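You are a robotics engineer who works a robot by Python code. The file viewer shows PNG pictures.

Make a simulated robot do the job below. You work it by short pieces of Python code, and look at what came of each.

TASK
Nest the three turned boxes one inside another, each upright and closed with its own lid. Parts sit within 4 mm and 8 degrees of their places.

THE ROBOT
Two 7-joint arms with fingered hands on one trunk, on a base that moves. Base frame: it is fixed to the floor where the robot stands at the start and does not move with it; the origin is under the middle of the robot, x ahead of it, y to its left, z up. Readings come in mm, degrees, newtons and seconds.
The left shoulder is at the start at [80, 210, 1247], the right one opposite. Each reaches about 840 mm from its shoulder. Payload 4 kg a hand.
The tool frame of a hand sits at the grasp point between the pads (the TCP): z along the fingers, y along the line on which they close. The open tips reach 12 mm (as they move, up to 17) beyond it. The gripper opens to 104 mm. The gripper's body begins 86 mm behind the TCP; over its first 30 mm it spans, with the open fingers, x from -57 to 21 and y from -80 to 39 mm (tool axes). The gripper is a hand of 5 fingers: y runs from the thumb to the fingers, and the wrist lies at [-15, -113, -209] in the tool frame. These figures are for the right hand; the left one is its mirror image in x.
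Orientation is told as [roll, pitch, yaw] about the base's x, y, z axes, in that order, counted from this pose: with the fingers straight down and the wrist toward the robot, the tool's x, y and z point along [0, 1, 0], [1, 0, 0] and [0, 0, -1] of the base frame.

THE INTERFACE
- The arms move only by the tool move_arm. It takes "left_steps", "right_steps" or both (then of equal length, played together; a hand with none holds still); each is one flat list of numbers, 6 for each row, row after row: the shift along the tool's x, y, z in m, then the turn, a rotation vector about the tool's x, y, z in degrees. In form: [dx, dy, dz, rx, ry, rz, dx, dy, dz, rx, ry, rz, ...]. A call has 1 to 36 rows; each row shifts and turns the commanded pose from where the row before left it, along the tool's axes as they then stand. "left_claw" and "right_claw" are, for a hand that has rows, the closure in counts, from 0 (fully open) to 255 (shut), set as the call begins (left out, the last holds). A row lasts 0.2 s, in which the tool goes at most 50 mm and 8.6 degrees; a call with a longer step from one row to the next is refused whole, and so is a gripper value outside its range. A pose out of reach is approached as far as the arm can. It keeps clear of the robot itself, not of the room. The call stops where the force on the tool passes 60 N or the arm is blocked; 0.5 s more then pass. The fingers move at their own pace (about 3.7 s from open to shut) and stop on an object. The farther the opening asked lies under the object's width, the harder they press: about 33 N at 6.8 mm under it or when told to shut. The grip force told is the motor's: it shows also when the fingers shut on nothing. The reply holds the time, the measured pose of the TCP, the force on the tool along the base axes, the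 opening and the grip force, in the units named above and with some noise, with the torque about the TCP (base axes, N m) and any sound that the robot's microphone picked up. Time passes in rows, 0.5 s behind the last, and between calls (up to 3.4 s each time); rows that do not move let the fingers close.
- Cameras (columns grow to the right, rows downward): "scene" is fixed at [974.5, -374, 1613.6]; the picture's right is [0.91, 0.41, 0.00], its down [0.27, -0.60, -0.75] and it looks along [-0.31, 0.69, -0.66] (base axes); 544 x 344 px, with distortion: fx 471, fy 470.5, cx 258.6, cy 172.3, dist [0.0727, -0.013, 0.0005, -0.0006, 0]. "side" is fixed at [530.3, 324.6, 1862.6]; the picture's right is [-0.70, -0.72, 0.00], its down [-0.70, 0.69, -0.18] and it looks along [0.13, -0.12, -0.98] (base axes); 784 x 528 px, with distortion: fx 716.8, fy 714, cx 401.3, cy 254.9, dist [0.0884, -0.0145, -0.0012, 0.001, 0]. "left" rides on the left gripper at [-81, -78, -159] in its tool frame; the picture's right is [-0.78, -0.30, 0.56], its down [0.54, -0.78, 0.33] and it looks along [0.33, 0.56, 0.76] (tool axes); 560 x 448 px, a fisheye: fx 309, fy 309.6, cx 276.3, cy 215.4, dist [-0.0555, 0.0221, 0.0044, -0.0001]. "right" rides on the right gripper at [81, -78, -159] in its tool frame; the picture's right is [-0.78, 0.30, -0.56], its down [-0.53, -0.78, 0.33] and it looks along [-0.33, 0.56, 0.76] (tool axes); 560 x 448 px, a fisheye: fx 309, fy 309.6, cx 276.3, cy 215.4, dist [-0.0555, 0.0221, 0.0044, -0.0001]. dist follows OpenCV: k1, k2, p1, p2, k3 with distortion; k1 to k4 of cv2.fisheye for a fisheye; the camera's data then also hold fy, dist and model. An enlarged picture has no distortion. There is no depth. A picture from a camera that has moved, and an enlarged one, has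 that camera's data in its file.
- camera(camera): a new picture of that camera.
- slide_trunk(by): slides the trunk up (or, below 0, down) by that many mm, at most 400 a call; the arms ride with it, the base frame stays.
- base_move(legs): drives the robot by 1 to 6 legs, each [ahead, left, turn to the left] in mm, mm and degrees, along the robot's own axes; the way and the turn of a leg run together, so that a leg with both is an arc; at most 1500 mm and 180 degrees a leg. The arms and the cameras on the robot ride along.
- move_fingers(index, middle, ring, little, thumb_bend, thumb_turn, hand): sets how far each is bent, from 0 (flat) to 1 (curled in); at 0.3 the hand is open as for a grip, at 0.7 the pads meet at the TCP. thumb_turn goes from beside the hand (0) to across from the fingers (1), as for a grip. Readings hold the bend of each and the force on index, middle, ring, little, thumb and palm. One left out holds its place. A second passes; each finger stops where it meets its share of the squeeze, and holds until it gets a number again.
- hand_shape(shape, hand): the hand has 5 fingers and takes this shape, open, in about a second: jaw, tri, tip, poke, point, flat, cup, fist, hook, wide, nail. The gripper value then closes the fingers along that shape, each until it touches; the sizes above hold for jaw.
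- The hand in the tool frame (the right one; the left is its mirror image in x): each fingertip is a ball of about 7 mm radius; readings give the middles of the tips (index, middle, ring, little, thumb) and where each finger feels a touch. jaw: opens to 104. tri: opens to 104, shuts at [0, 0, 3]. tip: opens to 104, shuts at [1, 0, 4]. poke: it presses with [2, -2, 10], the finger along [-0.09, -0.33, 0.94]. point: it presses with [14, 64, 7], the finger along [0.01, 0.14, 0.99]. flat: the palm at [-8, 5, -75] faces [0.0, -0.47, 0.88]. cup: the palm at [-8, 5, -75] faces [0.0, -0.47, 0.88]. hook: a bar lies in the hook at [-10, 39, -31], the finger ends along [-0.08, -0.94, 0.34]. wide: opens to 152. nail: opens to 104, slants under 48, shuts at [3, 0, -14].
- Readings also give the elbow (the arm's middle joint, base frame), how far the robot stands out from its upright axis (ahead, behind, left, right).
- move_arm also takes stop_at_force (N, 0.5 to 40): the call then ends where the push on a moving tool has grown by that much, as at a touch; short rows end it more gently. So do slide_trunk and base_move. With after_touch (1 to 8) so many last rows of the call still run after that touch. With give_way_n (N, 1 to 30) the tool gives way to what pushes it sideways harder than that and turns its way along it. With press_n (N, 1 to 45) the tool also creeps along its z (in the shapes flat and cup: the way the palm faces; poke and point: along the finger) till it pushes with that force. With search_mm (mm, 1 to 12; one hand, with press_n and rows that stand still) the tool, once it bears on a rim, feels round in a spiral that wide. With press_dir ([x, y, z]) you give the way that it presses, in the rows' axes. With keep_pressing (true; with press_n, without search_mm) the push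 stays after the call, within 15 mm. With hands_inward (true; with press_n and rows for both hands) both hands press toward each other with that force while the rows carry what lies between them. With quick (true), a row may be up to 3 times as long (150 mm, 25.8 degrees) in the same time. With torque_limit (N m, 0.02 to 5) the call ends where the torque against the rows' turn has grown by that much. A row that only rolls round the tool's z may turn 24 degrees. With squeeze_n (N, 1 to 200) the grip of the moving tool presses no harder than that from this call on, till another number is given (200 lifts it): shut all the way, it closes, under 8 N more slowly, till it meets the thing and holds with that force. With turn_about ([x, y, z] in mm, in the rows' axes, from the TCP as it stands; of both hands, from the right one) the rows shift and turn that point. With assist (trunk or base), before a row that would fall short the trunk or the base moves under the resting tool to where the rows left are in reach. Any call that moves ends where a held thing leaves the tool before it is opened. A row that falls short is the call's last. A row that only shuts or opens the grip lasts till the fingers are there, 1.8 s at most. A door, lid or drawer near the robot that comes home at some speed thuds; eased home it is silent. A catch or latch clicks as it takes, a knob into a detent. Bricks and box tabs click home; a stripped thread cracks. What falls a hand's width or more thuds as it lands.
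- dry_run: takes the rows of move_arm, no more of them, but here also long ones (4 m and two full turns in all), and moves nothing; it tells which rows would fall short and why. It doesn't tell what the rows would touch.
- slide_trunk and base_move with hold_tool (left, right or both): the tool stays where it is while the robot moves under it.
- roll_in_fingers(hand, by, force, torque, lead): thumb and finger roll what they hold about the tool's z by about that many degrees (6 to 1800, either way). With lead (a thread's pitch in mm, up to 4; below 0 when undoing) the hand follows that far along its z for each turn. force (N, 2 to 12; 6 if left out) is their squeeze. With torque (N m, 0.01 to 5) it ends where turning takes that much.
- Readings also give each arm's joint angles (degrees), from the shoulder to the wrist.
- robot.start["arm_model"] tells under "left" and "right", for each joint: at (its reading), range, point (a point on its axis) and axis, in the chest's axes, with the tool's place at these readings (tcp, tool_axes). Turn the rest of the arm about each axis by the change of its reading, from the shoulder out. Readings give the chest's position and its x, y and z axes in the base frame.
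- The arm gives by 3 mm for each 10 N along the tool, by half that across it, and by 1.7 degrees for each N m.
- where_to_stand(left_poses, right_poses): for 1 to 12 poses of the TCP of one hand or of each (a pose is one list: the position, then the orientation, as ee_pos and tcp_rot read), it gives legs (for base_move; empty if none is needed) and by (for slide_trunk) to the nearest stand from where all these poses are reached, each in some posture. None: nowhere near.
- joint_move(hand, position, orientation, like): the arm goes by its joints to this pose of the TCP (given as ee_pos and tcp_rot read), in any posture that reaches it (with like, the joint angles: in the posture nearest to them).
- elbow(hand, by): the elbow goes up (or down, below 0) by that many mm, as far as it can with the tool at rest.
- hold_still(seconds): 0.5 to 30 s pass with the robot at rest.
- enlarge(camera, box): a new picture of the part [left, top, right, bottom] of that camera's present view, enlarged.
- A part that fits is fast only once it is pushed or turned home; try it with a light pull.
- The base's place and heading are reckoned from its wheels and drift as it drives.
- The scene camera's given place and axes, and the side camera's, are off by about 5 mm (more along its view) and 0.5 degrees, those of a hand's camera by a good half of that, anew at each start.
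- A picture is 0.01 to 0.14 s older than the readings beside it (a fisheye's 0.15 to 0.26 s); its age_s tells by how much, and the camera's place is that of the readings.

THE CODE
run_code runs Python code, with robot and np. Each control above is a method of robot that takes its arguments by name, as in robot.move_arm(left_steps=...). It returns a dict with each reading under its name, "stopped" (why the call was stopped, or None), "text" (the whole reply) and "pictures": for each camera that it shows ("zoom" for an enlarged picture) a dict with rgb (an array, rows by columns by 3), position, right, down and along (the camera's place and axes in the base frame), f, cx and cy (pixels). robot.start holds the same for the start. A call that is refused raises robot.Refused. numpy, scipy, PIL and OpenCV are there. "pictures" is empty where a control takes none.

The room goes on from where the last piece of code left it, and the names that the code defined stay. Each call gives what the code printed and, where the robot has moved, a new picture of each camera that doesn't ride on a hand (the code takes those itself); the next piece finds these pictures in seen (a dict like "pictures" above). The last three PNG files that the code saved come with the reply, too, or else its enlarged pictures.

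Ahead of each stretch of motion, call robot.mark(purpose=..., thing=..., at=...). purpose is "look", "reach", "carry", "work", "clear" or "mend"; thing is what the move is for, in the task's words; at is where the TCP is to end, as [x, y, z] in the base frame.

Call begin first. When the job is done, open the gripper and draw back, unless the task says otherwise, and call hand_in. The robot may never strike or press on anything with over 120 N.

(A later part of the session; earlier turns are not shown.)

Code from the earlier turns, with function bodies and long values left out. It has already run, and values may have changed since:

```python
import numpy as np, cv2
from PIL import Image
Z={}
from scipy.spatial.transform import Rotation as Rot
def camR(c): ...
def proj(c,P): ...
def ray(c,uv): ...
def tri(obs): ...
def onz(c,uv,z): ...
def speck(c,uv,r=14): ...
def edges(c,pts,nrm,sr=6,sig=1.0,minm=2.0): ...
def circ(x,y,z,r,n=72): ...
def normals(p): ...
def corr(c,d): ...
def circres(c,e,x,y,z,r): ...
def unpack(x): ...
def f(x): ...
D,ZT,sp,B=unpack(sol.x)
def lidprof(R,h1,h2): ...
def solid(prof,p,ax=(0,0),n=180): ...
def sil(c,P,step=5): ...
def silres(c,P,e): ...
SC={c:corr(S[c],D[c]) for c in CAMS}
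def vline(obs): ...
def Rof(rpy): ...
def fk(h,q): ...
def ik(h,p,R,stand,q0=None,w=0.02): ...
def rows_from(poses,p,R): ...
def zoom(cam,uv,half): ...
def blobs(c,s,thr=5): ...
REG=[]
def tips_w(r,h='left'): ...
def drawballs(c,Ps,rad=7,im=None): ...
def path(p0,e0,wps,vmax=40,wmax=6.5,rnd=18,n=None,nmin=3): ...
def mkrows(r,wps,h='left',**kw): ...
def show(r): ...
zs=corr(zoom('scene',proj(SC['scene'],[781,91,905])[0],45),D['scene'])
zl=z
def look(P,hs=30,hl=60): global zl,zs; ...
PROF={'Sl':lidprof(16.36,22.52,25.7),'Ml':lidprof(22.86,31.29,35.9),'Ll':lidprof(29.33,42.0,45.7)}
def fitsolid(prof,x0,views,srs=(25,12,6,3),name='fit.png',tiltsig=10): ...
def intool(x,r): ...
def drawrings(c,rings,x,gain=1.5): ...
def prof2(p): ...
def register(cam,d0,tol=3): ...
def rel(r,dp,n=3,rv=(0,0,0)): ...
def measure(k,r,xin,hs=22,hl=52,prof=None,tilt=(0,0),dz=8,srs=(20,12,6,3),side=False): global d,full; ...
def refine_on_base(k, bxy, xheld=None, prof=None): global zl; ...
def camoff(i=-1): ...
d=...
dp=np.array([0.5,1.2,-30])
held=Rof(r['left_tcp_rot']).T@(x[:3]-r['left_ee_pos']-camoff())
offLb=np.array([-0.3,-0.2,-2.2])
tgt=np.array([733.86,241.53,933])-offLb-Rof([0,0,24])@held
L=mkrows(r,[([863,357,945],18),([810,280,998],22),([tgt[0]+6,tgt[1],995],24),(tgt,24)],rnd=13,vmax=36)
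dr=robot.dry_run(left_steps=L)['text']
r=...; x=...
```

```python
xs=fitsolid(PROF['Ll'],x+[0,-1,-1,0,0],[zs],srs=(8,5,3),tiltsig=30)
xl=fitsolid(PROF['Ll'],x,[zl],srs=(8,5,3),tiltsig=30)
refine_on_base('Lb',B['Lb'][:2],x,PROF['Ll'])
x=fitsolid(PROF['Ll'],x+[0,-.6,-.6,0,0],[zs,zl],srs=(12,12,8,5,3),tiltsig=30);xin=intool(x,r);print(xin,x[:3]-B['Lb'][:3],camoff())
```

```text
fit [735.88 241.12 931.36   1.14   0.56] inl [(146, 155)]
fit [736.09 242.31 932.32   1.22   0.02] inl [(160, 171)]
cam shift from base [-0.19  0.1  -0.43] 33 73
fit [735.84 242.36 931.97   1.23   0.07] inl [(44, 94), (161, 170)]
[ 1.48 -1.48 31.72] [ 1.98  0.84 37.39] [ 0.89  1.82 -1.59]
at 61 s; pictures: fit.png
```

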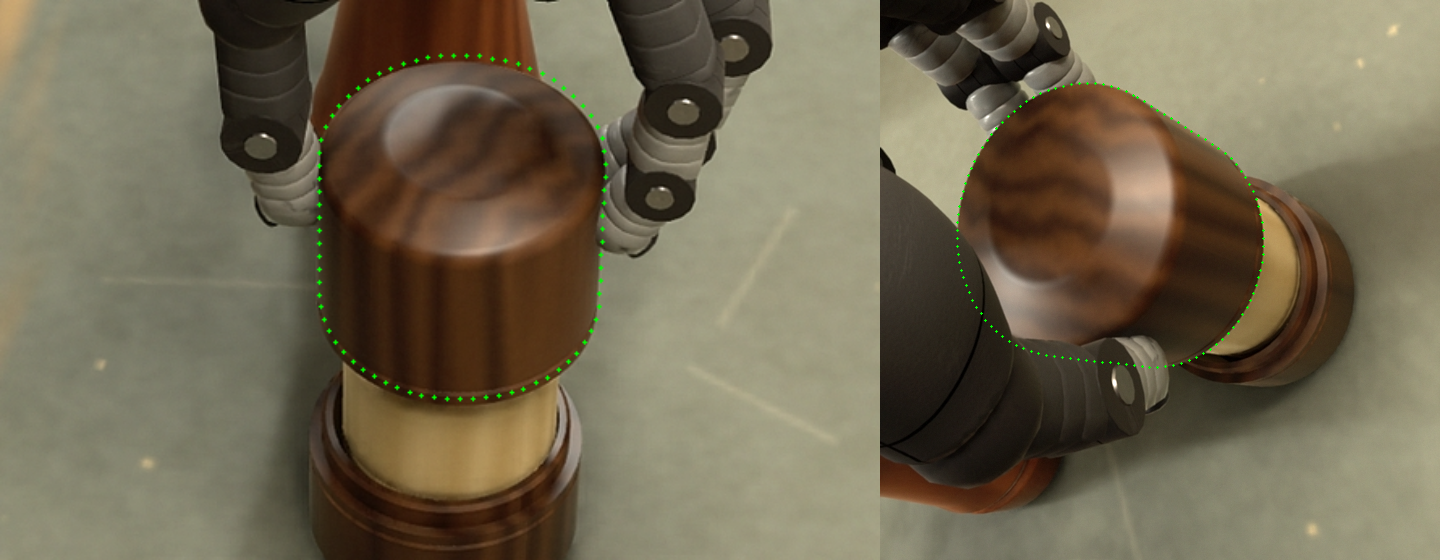

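```python
R=Rof(r['left_tcp_rot']);R2=Rot.from_rotvec(np.radians([-0.7,0,0])).as_matrix()@R
L=rows_from([(np.array(p),R2) for p in [(-1.3,0.3,-2.5),(-2.1,0.5,-7),(-2.1,0.5,-12),(-2.1,0.5,-17),(-2.1,0.5,-22),(-2.1,0.5,-27),(-2.1,0.5,-31),(-2.1,0.5,-33.5)]],np.zeros(3),R)
robot.mark(purpose='carry',thing='lid of the large box',at=[735.6,242.2,930])
r=robot.move_arm(left_steps=L,stop_at_force=3);show(r)
x,xin=measure('Ll',r,xin,dz=6,hs=42,hl=84,srs=(16,12,8,5,3))
refine_on_base('Lb',B['Lb'][:2],x,PROF['Ll'])
x=fitsolid(PROF['Ll'],x,[zs,zl],srs=(8,5,3),tiltsig=30);xin=intool(x,r);print(xin,x[:3]-B['Lb'][:3])
```

```text
t 62.9 stopped None
   ee_pos [735.6, 243.3, 929.8];   tcp_rot [-0.6, 0.1, 24.3];   contact_force [-0.5, 0.0, 0.1];   wrist_torque [-0.02, 0.02, -0.01];   opening 46.0;   grip_force 24.6;   finger forces [12.0, 12.0, 0.0, 0.1, 23.8, 0.0];   joint angles [60.1, 80.5, -110.9, 116.9, 33.3, -75.7, 95.1];   elbow [497.4, 476.8, 1206.5];
   tips [[-9.6, 32.5, 4.2], [7.8, 31.3, 4.1], [-0.2, -35.1, 2.7]] chest [285.9, 1.2, 1248.5]
   >> left_touch: [[-7.9, 28.2, 4.7], [7.6, 27.4, 4.1], -, -, [-0.3, -29.9, 3.7]]
   >> left joints allow a turn about the tool's z of: [40.0, -100.0]
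reg left 15 inliers 15 med mm 0.14 [-1.42 -0.31  0.04  0.17  0.03  0.05]
fit [733.62 241.79 898.07  -0.91   0.06] inl [(132, 163), (40, 86)]
in tool [-0.23 -2.37 31.74]
cam shift from base [-0.08  0.14  0.01] 0 65
fit [733.38 242.43 897.63  -0.25   0.38] inl [(135, 163), (49, 94)]
[ 0.46 -2.33 32.17] [-0.49  0.91  3.05]
at 63 s; pictures: scene, side, look.png, fit.png
```

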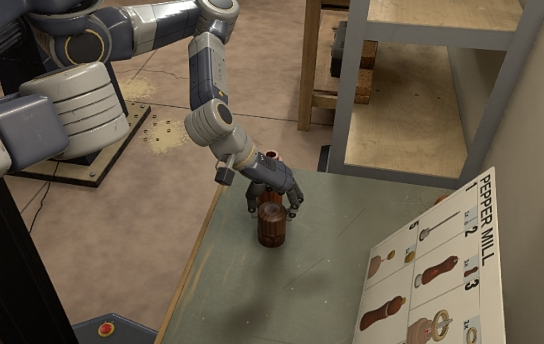

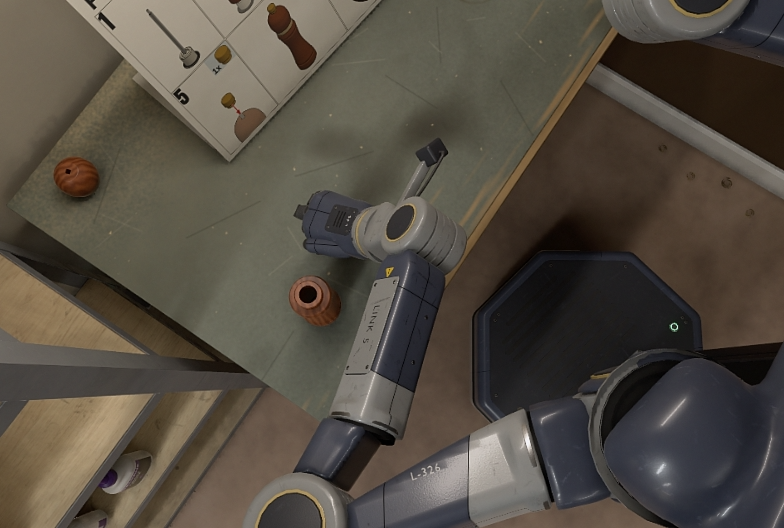

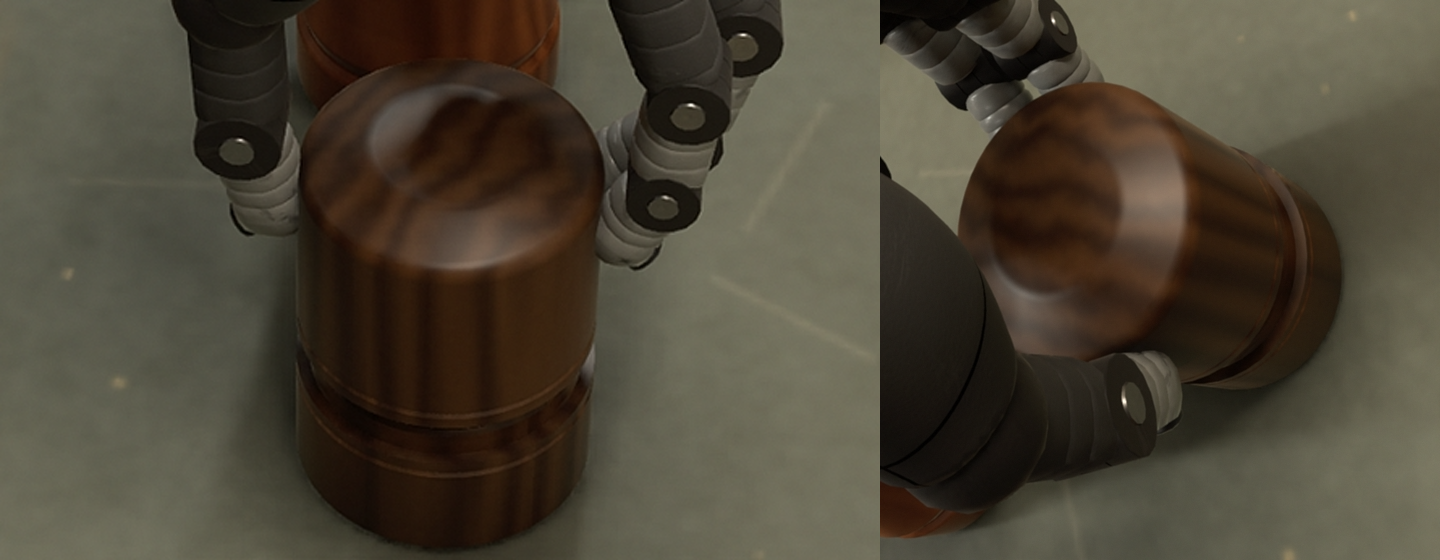

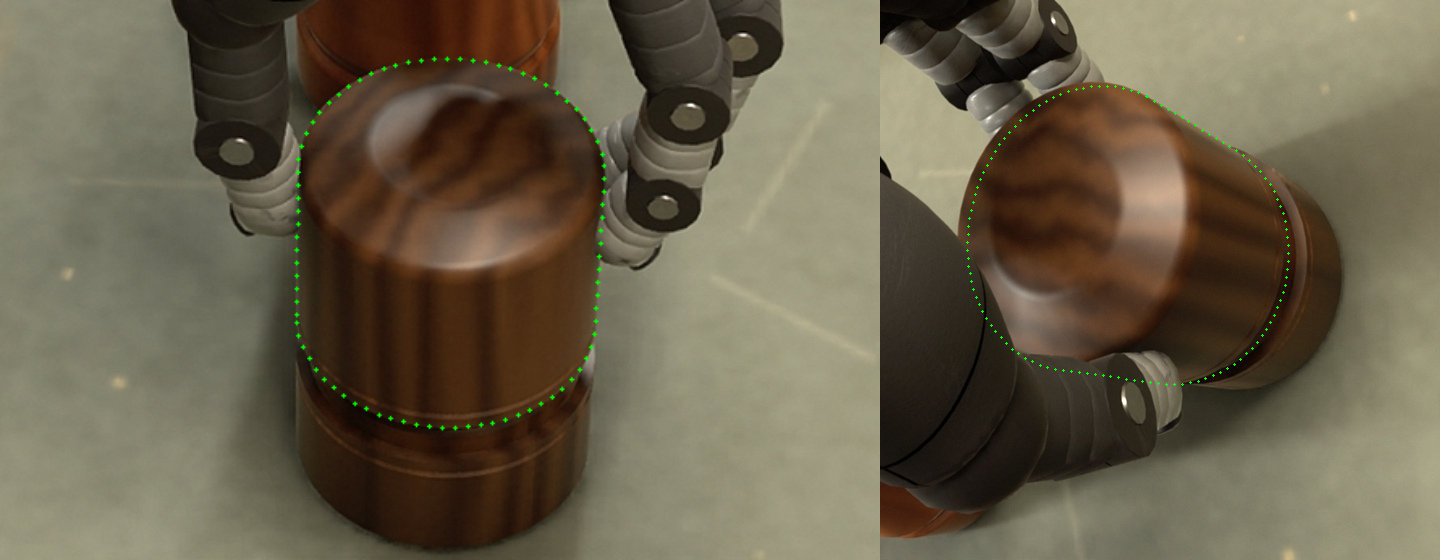

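```python
robot.mark(purpose='carry',thing='lid of the large box',at=[735.7,242.6,921])
R=Rof(r['left_tcp_rot'])
L=rows_from([(np.array(p),R) for p in [(0.1,-0.6,-1.3),(0.1,-0.7,-3),(0.1,-0.7,-4.7),(0.1,-0.7,-6.4),(0.1,-0.7,-8.1),(0.1,-0.7,-9.6)]],np.zeros(3),R)
r=robot.move_arm(left_steps=L,stop_at_force=4);show(r)
x,xin2=measure('Ll',r,xin,dz=8,hs=40,hl=80,srs=(10,6,3))
```

```text
t 64.4 stopped None
   ee_pos [736.4, 241.1, 921.9];   tcp_rot [-0.7, 0.0, 24.3];   contact_force [0.2, 0.8, 2.8];   wrist_torque [0.02, -0.01, 0.02];   opening 45.5;   grip_force 24.7;   finger forces [12.4, 12.4, 0.0, 0.1, 25.1, 0.0];   joint angles [59.9, 79.3, -112.1, 116.2, 31.6, -75.2, 95.6];   elbow [497.4, 474.5, 1199.8];
   tips [[-9.6, 32.5, 4.2], [7.8, 31.3, 4.1], [-1.8, -34.7, 3.2]] chest [285.6, 1.1, 1248.6]
   >> left_touch: [[-7.7, 28.3, 4.1], [6.9, 26.5, 3.8], -, -, [-0.7, -30.1, 3.1]]
   >> left joints allow a turn about the tool's z of: [40.0, -100.0]
reg left 14 inliers 13 med mm 0.14 [ 0.38 -0.34  0.41  0.08 -0.13 -0.03]
fit [734.05 241.11 890.29   0.86   0.68] inl [(134, 158), (118, 171)]
in tool [ 1.36 -2.14 31.6 ]
at 64 s; pictures: scene, side, look.png, fit.png
```

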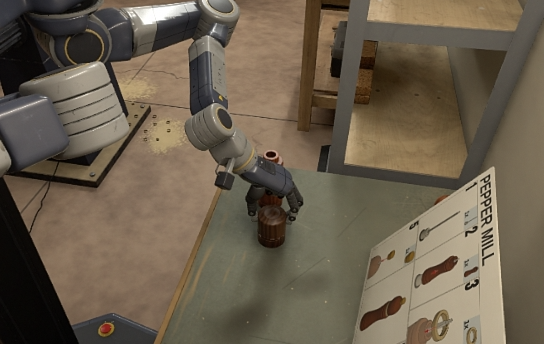

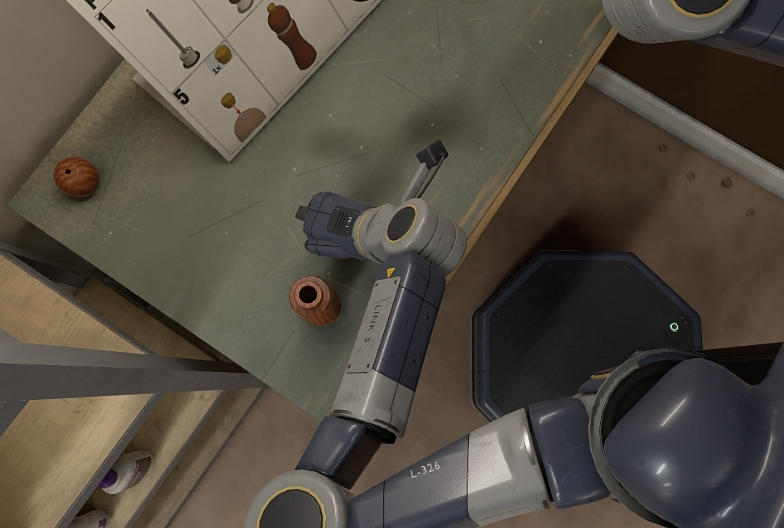

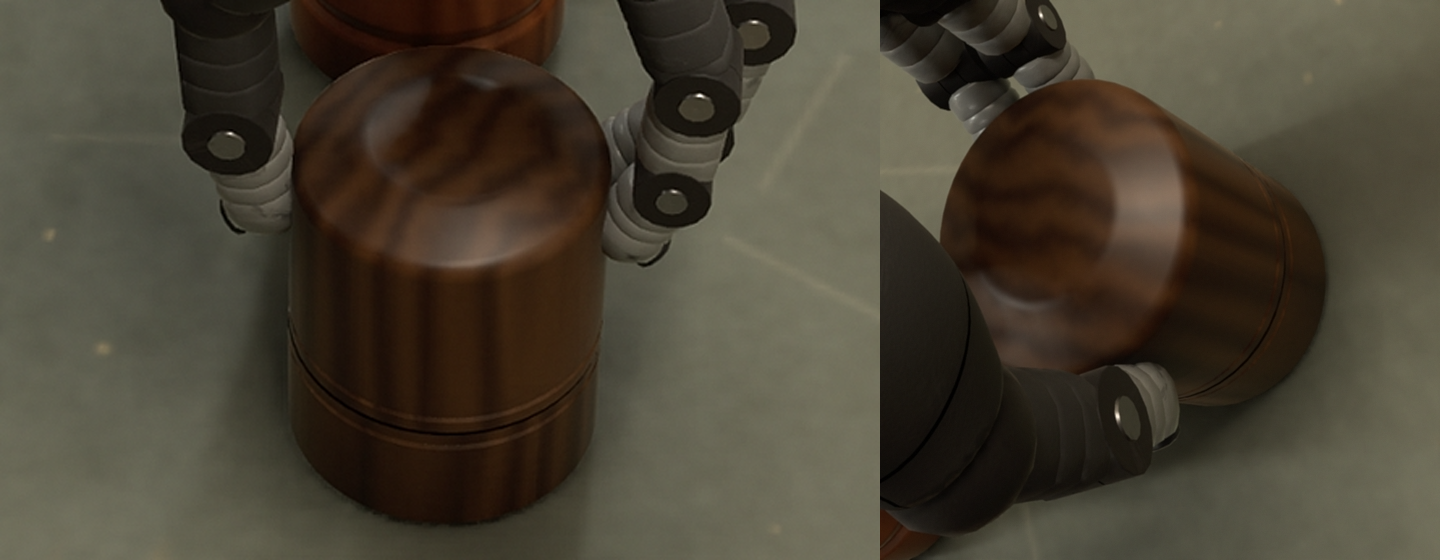

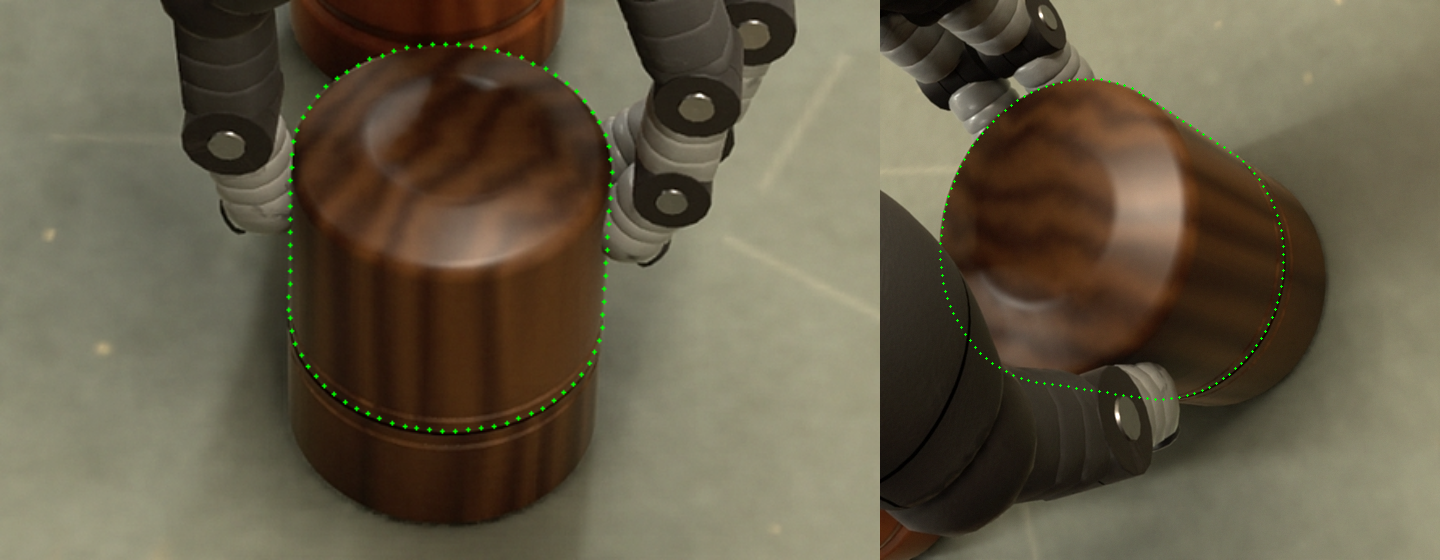

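```python
robot.mark(purpose='work',thing='lid of the large box',at=[736.4,241.1,919.5])
r=robot.move_arm(left_steps=[0.]*30,press_n=15);show(r);zhome=r['left_ee_pos'][2]
if 'snap' in r['text']:
    robot.mark(purpose='work',thing='lid of the large box',at=[736.4,241.1,925])
    r=robot.move_arm(left_steps=rel(r,[0,0,11.5],3));show(r)
x,xin=measure('L',r,xin2+[0,0,25.5],dz=32,hs=42,hl=84,srs=(14,8,5,3))
```

```text
t 65.6 stopped None
   ee_pos [737.6, 242.3, 919.1];   tcp_rot [-0.7, 0.1, 24.2];   contact_force [-1.0, 0.7, 13.5];   wrist_torque [-0.01, 0.02, 0.0];   opening 45.6;   grip_force 25.1;   finger forces [12.2, 13.0, 0.0, 0.1, 26.6, 0.0];   joint angles [60.1, 78.8, -112.2, 115.7, 31.3, -74.7, 95.3];   elbow [498.6, 474.3, 1196.8];
   tips [[-9.6, 32.5, 4.2], [7.8, 31.3, 4.1], [-1.8, -34.7, 3.2]] chest [285.7, 0.8, 1248.5]
   >> left_mean force: [-1.29, 0.21, 10.71]
   >> left_touch: [[-8.3, 27.7, 4.2], [7.4, 26.3, 3.8], -, -, [-0.7, -29.7, 3.4]]
   >> right_mean force: [0.12, 0.08, -0.17]
   >> left joints allow a turn about the tool's z of: [50.0, -100.0]
   >> heard: snap
t 66.7 stopped None
   ee_pos [735.8, 242.2, 924.6];   tcp_rot [-0.7, 0.2, 24.2];   contact_force [-0.7, 0.8, -0.6];   wrist_torque [0.0, 0.0, 0.01];   opening 45.9;   grip_force 25.4;   finger forces [12.8, 12.2, 0.0, 0.0, 24.7, 0.1];   joint angles [60.4, 79.3, -111.3, 116.5, 32.2, -75.4, 94.9];   elbow [496.2, 475.8, 1202.9];
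   tips [[-9.6, 32.5, 4.2], [7.8, 31.3, 4.1], [-1.8, -34.7, 3.2]] chest [286.6, 1.5, 1246.8]
   >> left_touch: [[-8.0, 27.7, 4.1], [8.1, 27.2, 3.6], -, -, [-1.3, -30.0, 2.9]]
   >> left joints allow a turn about the tool's z of: [50.0, -100.0]
reg left 15 inliers 15 med mm 0.12 [ 0.78 -0.68  3.99  0.21 -0.1  -0.03]
fit [734.09 239.   867.37  -1.56   0.31] inl [(93, 171), (121, 174)]
in tool [-1.52 -2.68 57.26]
at 67 s; pictures: scene, side, look.png, fit.png
```

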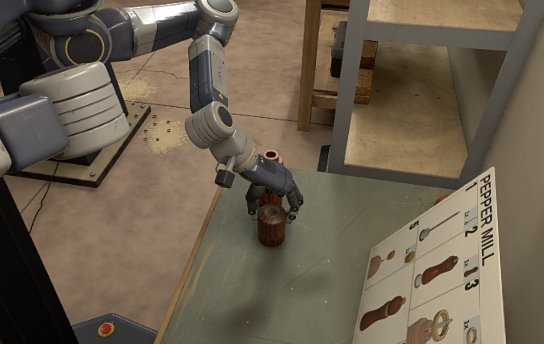

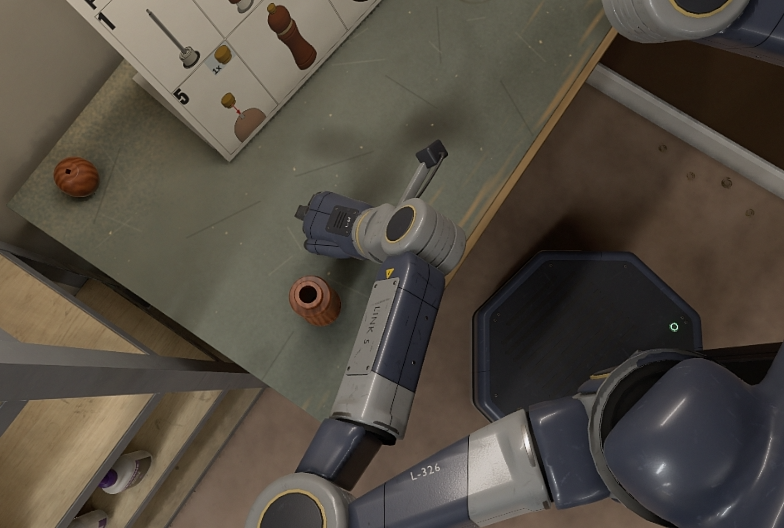

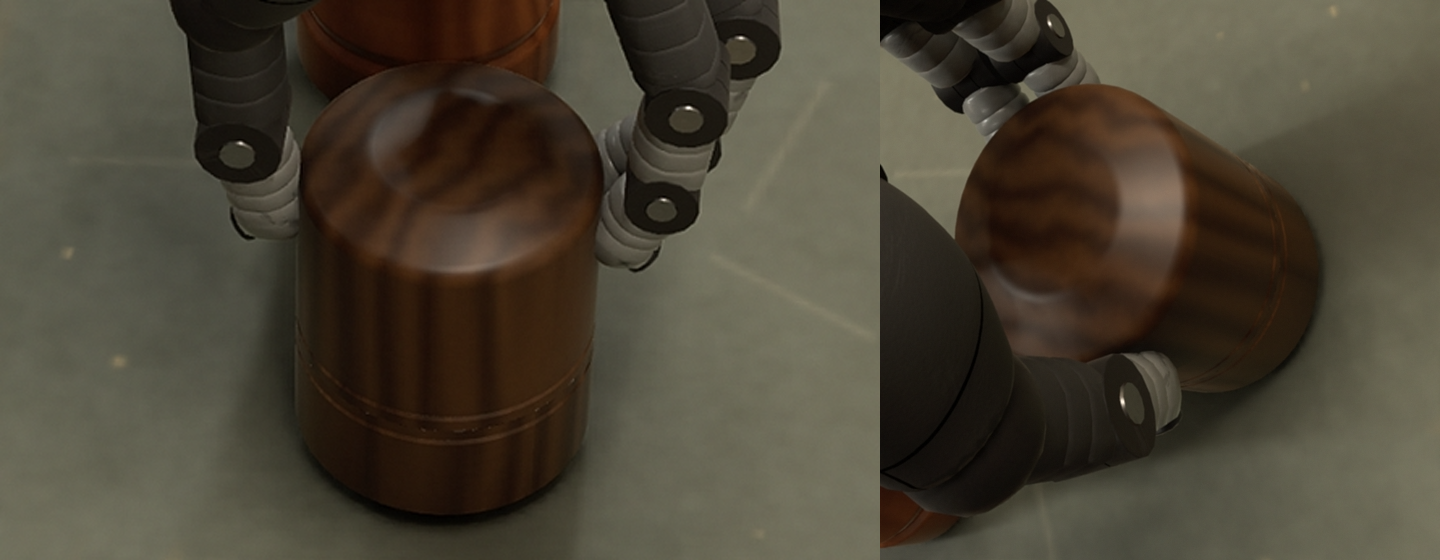

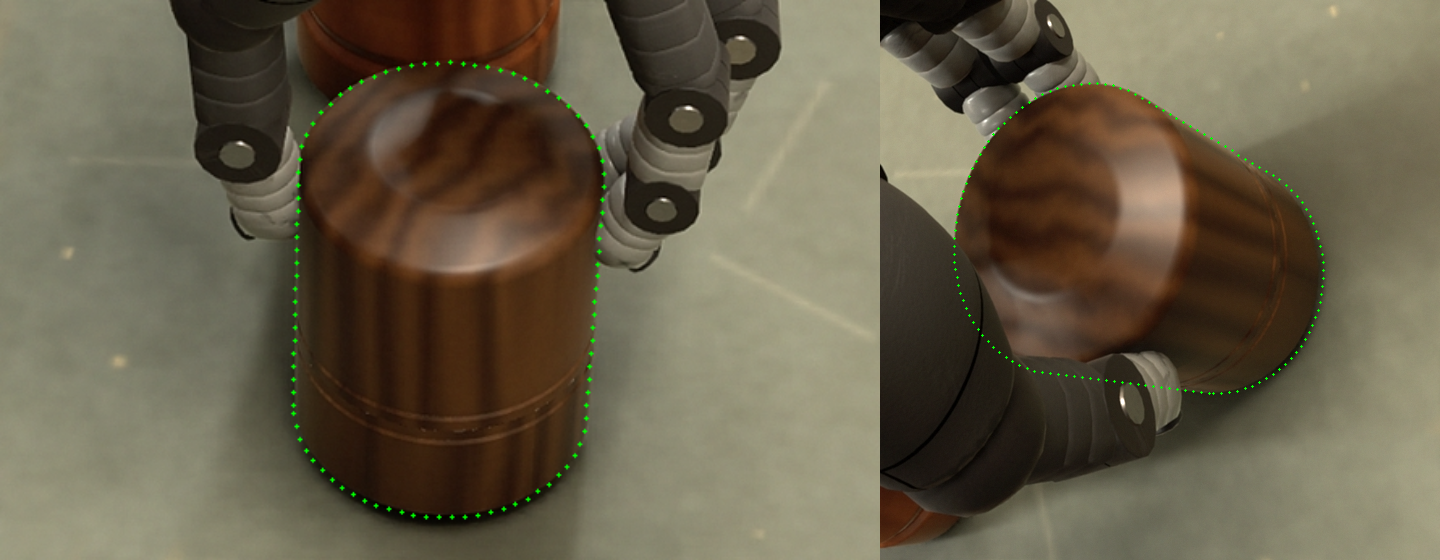

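```python
robot.mark(purpose='carry',thing='large box',at=[735.8,242.4,920])
r=robot.move_arm(left_steps=rel(r,[0,0.4,-7],4),stop_at_force=3);show(r)
if r['left_ee_pos'][2]<921.3:
    robot.mark(purpose='clear',thing='large box',at=[700,190,1070])
    r=robot.move_arm(left_steps=[0.]*6,left_claw=78);show(r)
    L=mkrows(r,[([736,242,985],24),([700,190,1070],20)],rnd=14)
    dr=robot.dry_run(left_steps=L)['text'];print(dr)
    if dr.startswith('every row') and r['left_opening']>65:
        r=robot.move_arm(left_steps=L,left_claw=0);show(r)
za=corr(zoom('side',proj(SC['side'],[734,242,898])[0],50),D['side']);zb_=corr(zoom('scene',proj(SC['scene'],[734,242,898])[0],42),D['scene'])
x=fitsolid(PROF['L'],[733.9,241.5,ZT,0,0],[zb_],srs=(12,8,5,3));
Image.fromarray(np.hstack([cv2.resize(zb_['rgb'],(829,527),interpolation=cv2.INTER_CUBIC),za['rgb']])).save('end.png')
```

```text
t 68.1 stopped stopped in row 4 (left hand): the force on the tool changed by as much as was asked; the commanded pose now lies on the row's line, as far along as the tool got
   ee_pos [737.7, 241.1, 920.6];   tcp_rot [-0.7, 0.1, 24.2];   contact_force [-0.5, 0.6, -0.1];   wrist_torque [0.05, -0.01, -0.03];   opening 45.9;   grip_force 25.1;   finger forces [13.4, 12.6, 0.0, 0.0, 25.0, 0.0];   joint angles [60.3, 78.7, -111.8, 116.1, 31.4, -75.1, 95.0];   elbow [496.5, 472.1, 1198.1];
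   tips [[-7.9, 32.4, 4.3], [8.8, 31.0, 3.8], [-1.8, -34.7, 3.2]] chest [286.6, 1.5, 1246.8]
   >> left_touch: [[-6.4, 28.0, 4.2], [8.5, 26.7, 4.3], -, -, [-0.2, -29.9, 2.5]]
   >> left joints allow a turn about the tool's z of: [50.0, -100.0]
   >> stopped in row 4 (left hand): the force on the tool changed by as much as was asked; the commanded pose now lies on the row's line, as far along as the tool got
t 69.4 stopped None
   ee_pos [737.7, 241.2, 920.5];   tcp_rot [-0.7, 0.2, 24.2];   contact_force [-0.1, 2.5, 0.7];   wrist_torque [0.01, 0.03, 0.0];   opening 73.6;   grip_force 0.1;   finger forces [0.1, 0.0, 0.0, 0.0, 0.1, 0.0];   joint angles [60.3, 78.7, -111.8, 116.0, 31.4, -75.1, 94.9];   elbow [495.9, 473.6, 1197.9];
   tips [[-9.3, 43.0, 4.5], [9.4, 42.8, 3.3], [0.0, -45.6, 2.2]] chest [286.6, 1.5, 1246.8]
   >> left_mean force: [-0.09, 0.23, 0.04]
   >> right_mean force: [-0.11, 0.19, -0.12]
   >> left joints allow a turn about the tool's z of: [50.0, -100.0]
every row is in reach
left fingertips at the last pose, as now bent (base frame): [[742.0, 197.0, 1066.0], [736.0, 214.0, 1066.0], [683.0, 212.0, 1127.0], [679.0, 222.0, 1133.0], [656.0, 175.0, 1067.0]]
t 71.3 stopped None
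   ee_pos [698.9, 190.8, 1069.7];   tcp_rot [-0.3, -0.2, 19.9];   contact_force [-1.1, -0.4, -0.6];   wrist_torque [0.03, -0.01, 0.02];   opening 97.7;   grip_force 0.0;   finger forces [0.0, 0.0, 0.1, 0.0, 0.0, 0.0];   joint angles [53.4, 95.4, -83.7, 128.6, 60.8, -94.5, 93.7];   elbow [530.1, 463.0, 1272.6];
   tips [[-8.7, 57.5, 2.7], [8.8, 59.0, 4.6], [-0.4, -59.7, 1.6]] chest [286.6, 1.2, 1247.0]
   >> left joints allow a turn about the tool's z of: [250.0, -80.0]
fit [734.66 239.46 864.94   0.32   0.22] inl [(162, 181)]
at 73 s; pictures: scene, side, fit.png, end.png
```

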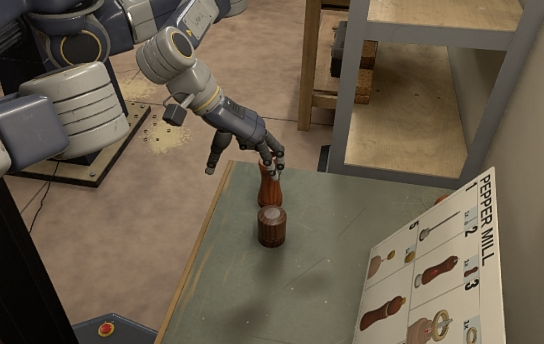

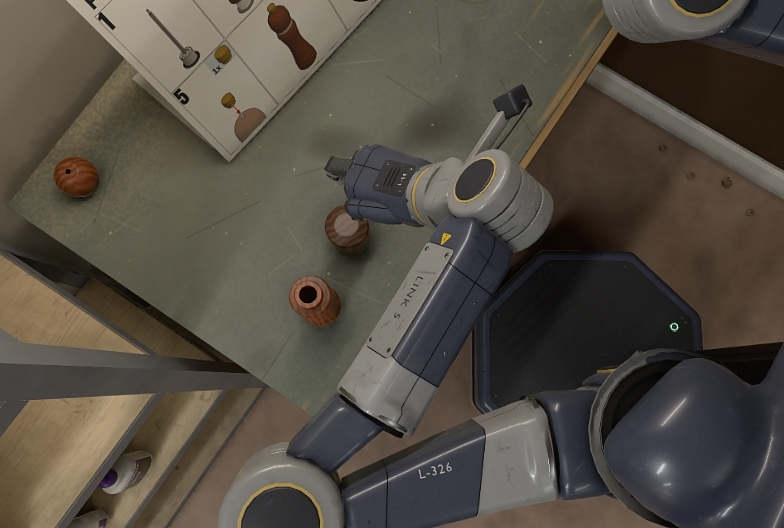

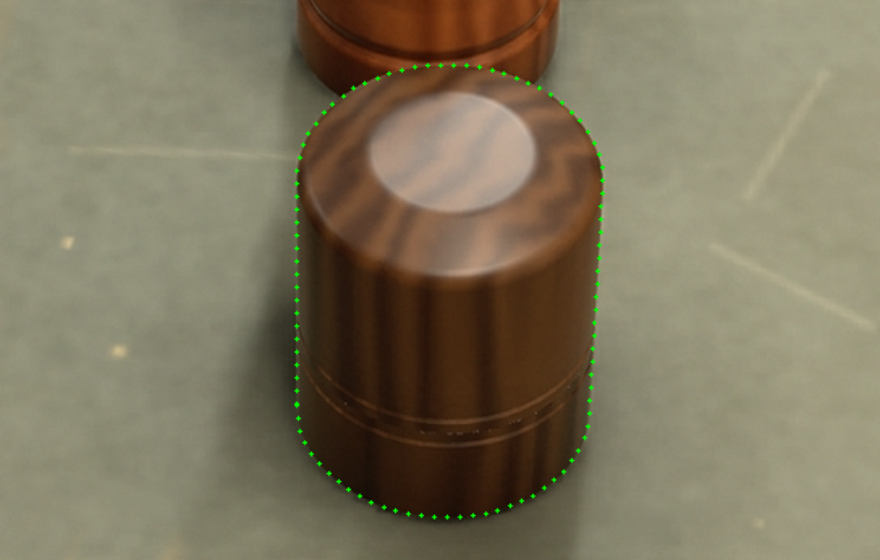

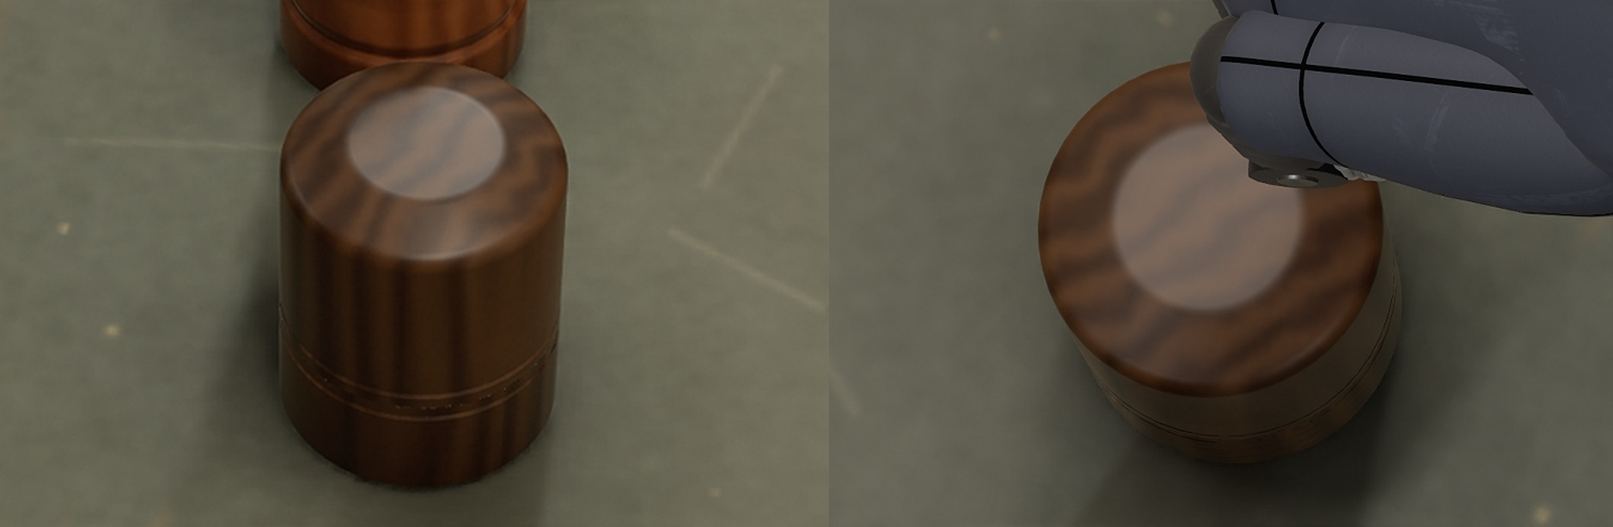

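```python
x=fitsolid(PROF['L'],[733.9,241.5,ZT,0,0],[zb_,za],srs=(12,8,5,3));print('moved from start',x[:3]-np.r_[B['Lb'][:2],ZT])
a=robot.enlarge(camera='side',box=[270,190,410,380])['pictures']['zoom']['rgb'];b=robot.enlarge(camera='side',box=[30,90,430,280])['pictures']['zoom']['rgb']
Image.fromarray(np.vstack([np.hstack([Z['side','z1']['rgb'],a]),np.hstack([Z['side','z3']['rgb'],b])])).save('before_after.png')
```

```text
fit [734.07 241.23 862.67  -0.15  -0.05] inl [(156, 173), (201, 230)]
moved from start [ 0.21 -0.3   0.07]
at 75 s; pictures: fit.png, before_after.png
```

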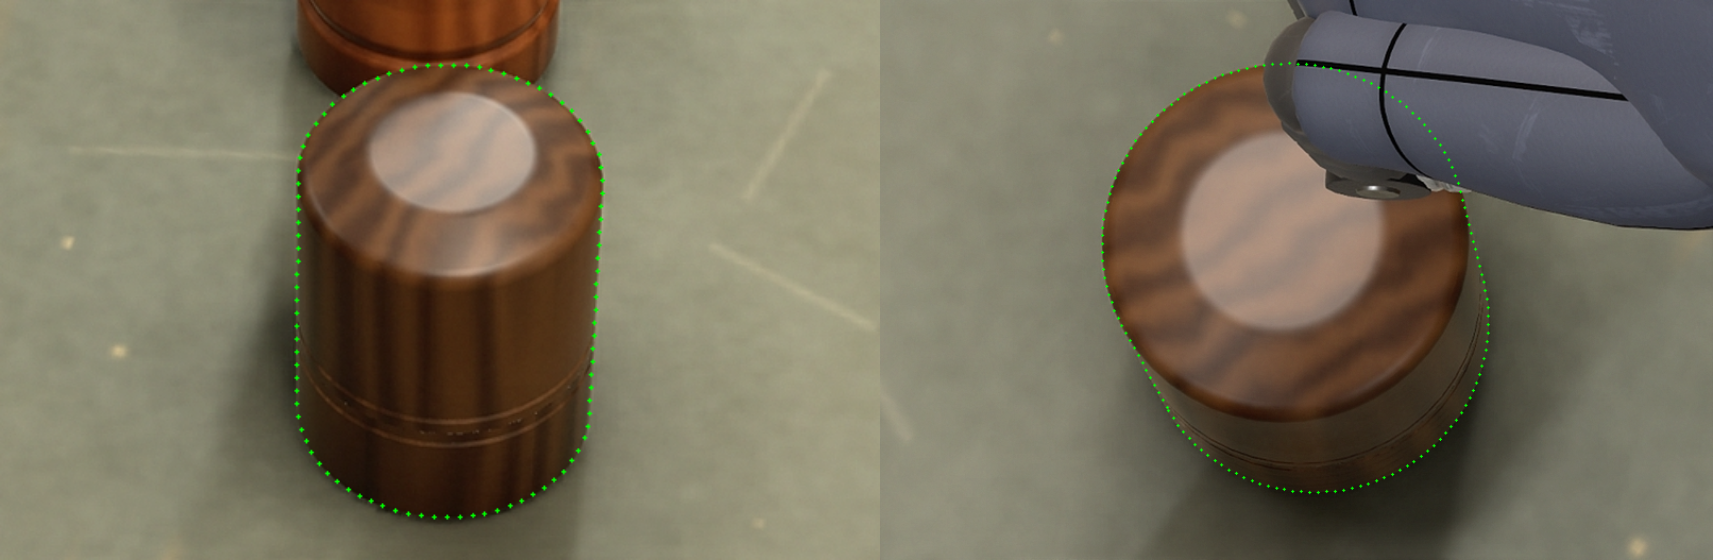

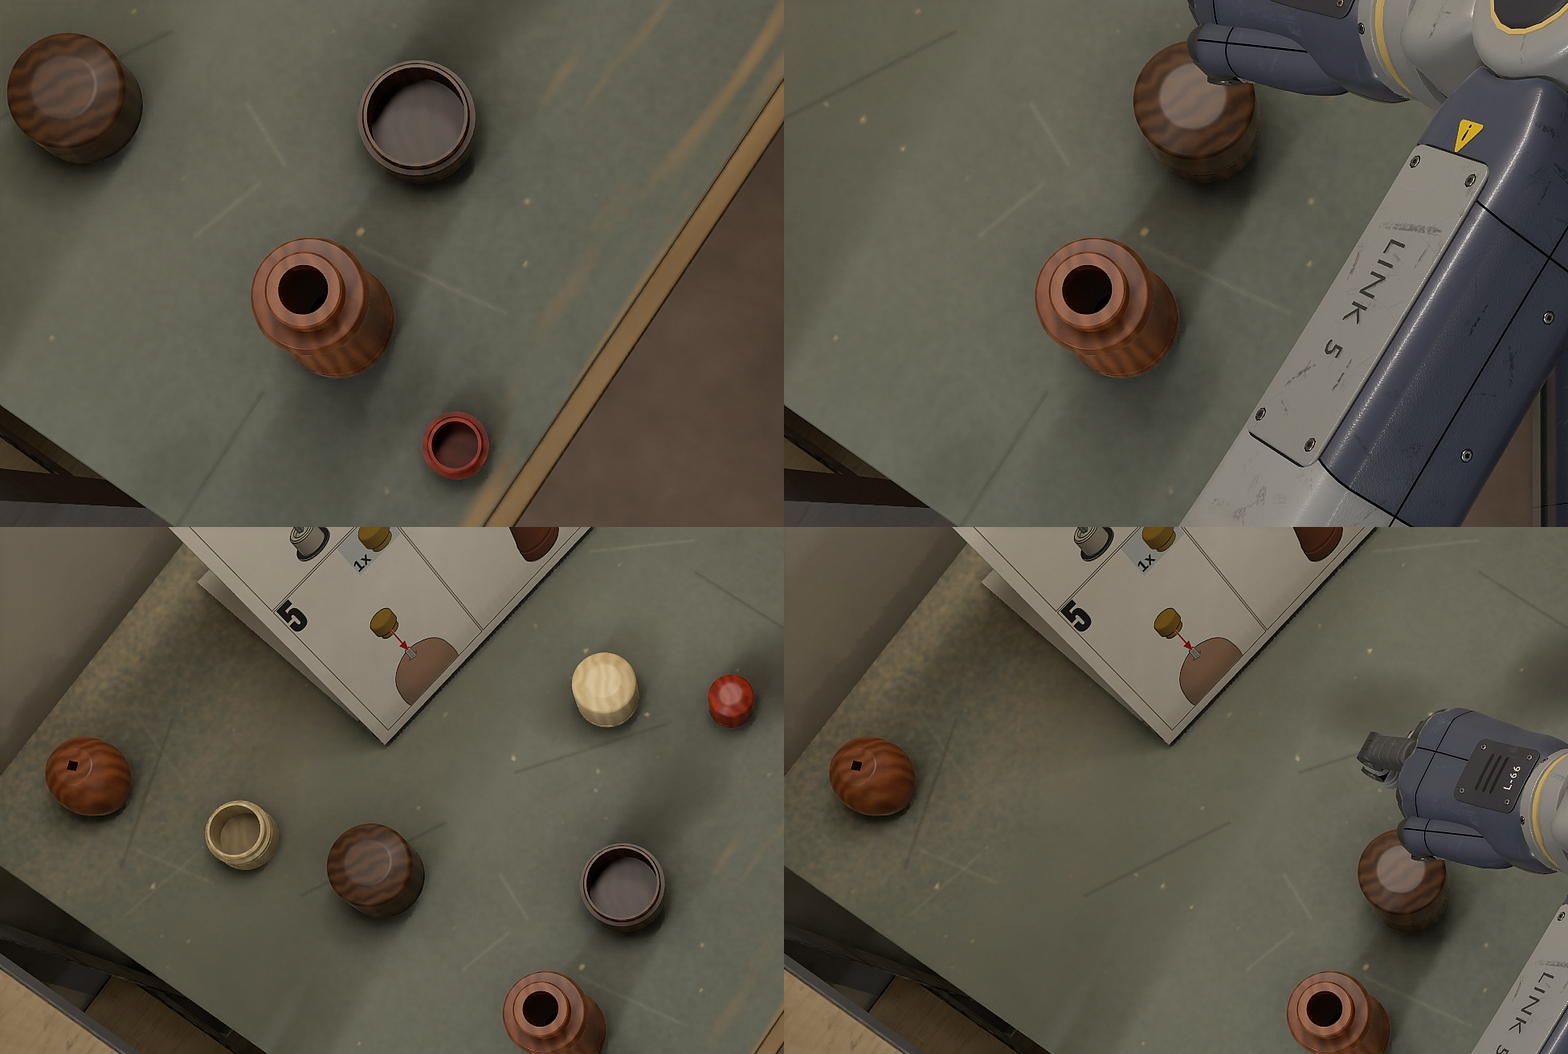

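Request:
hand_in()

```text
Handed in.
```

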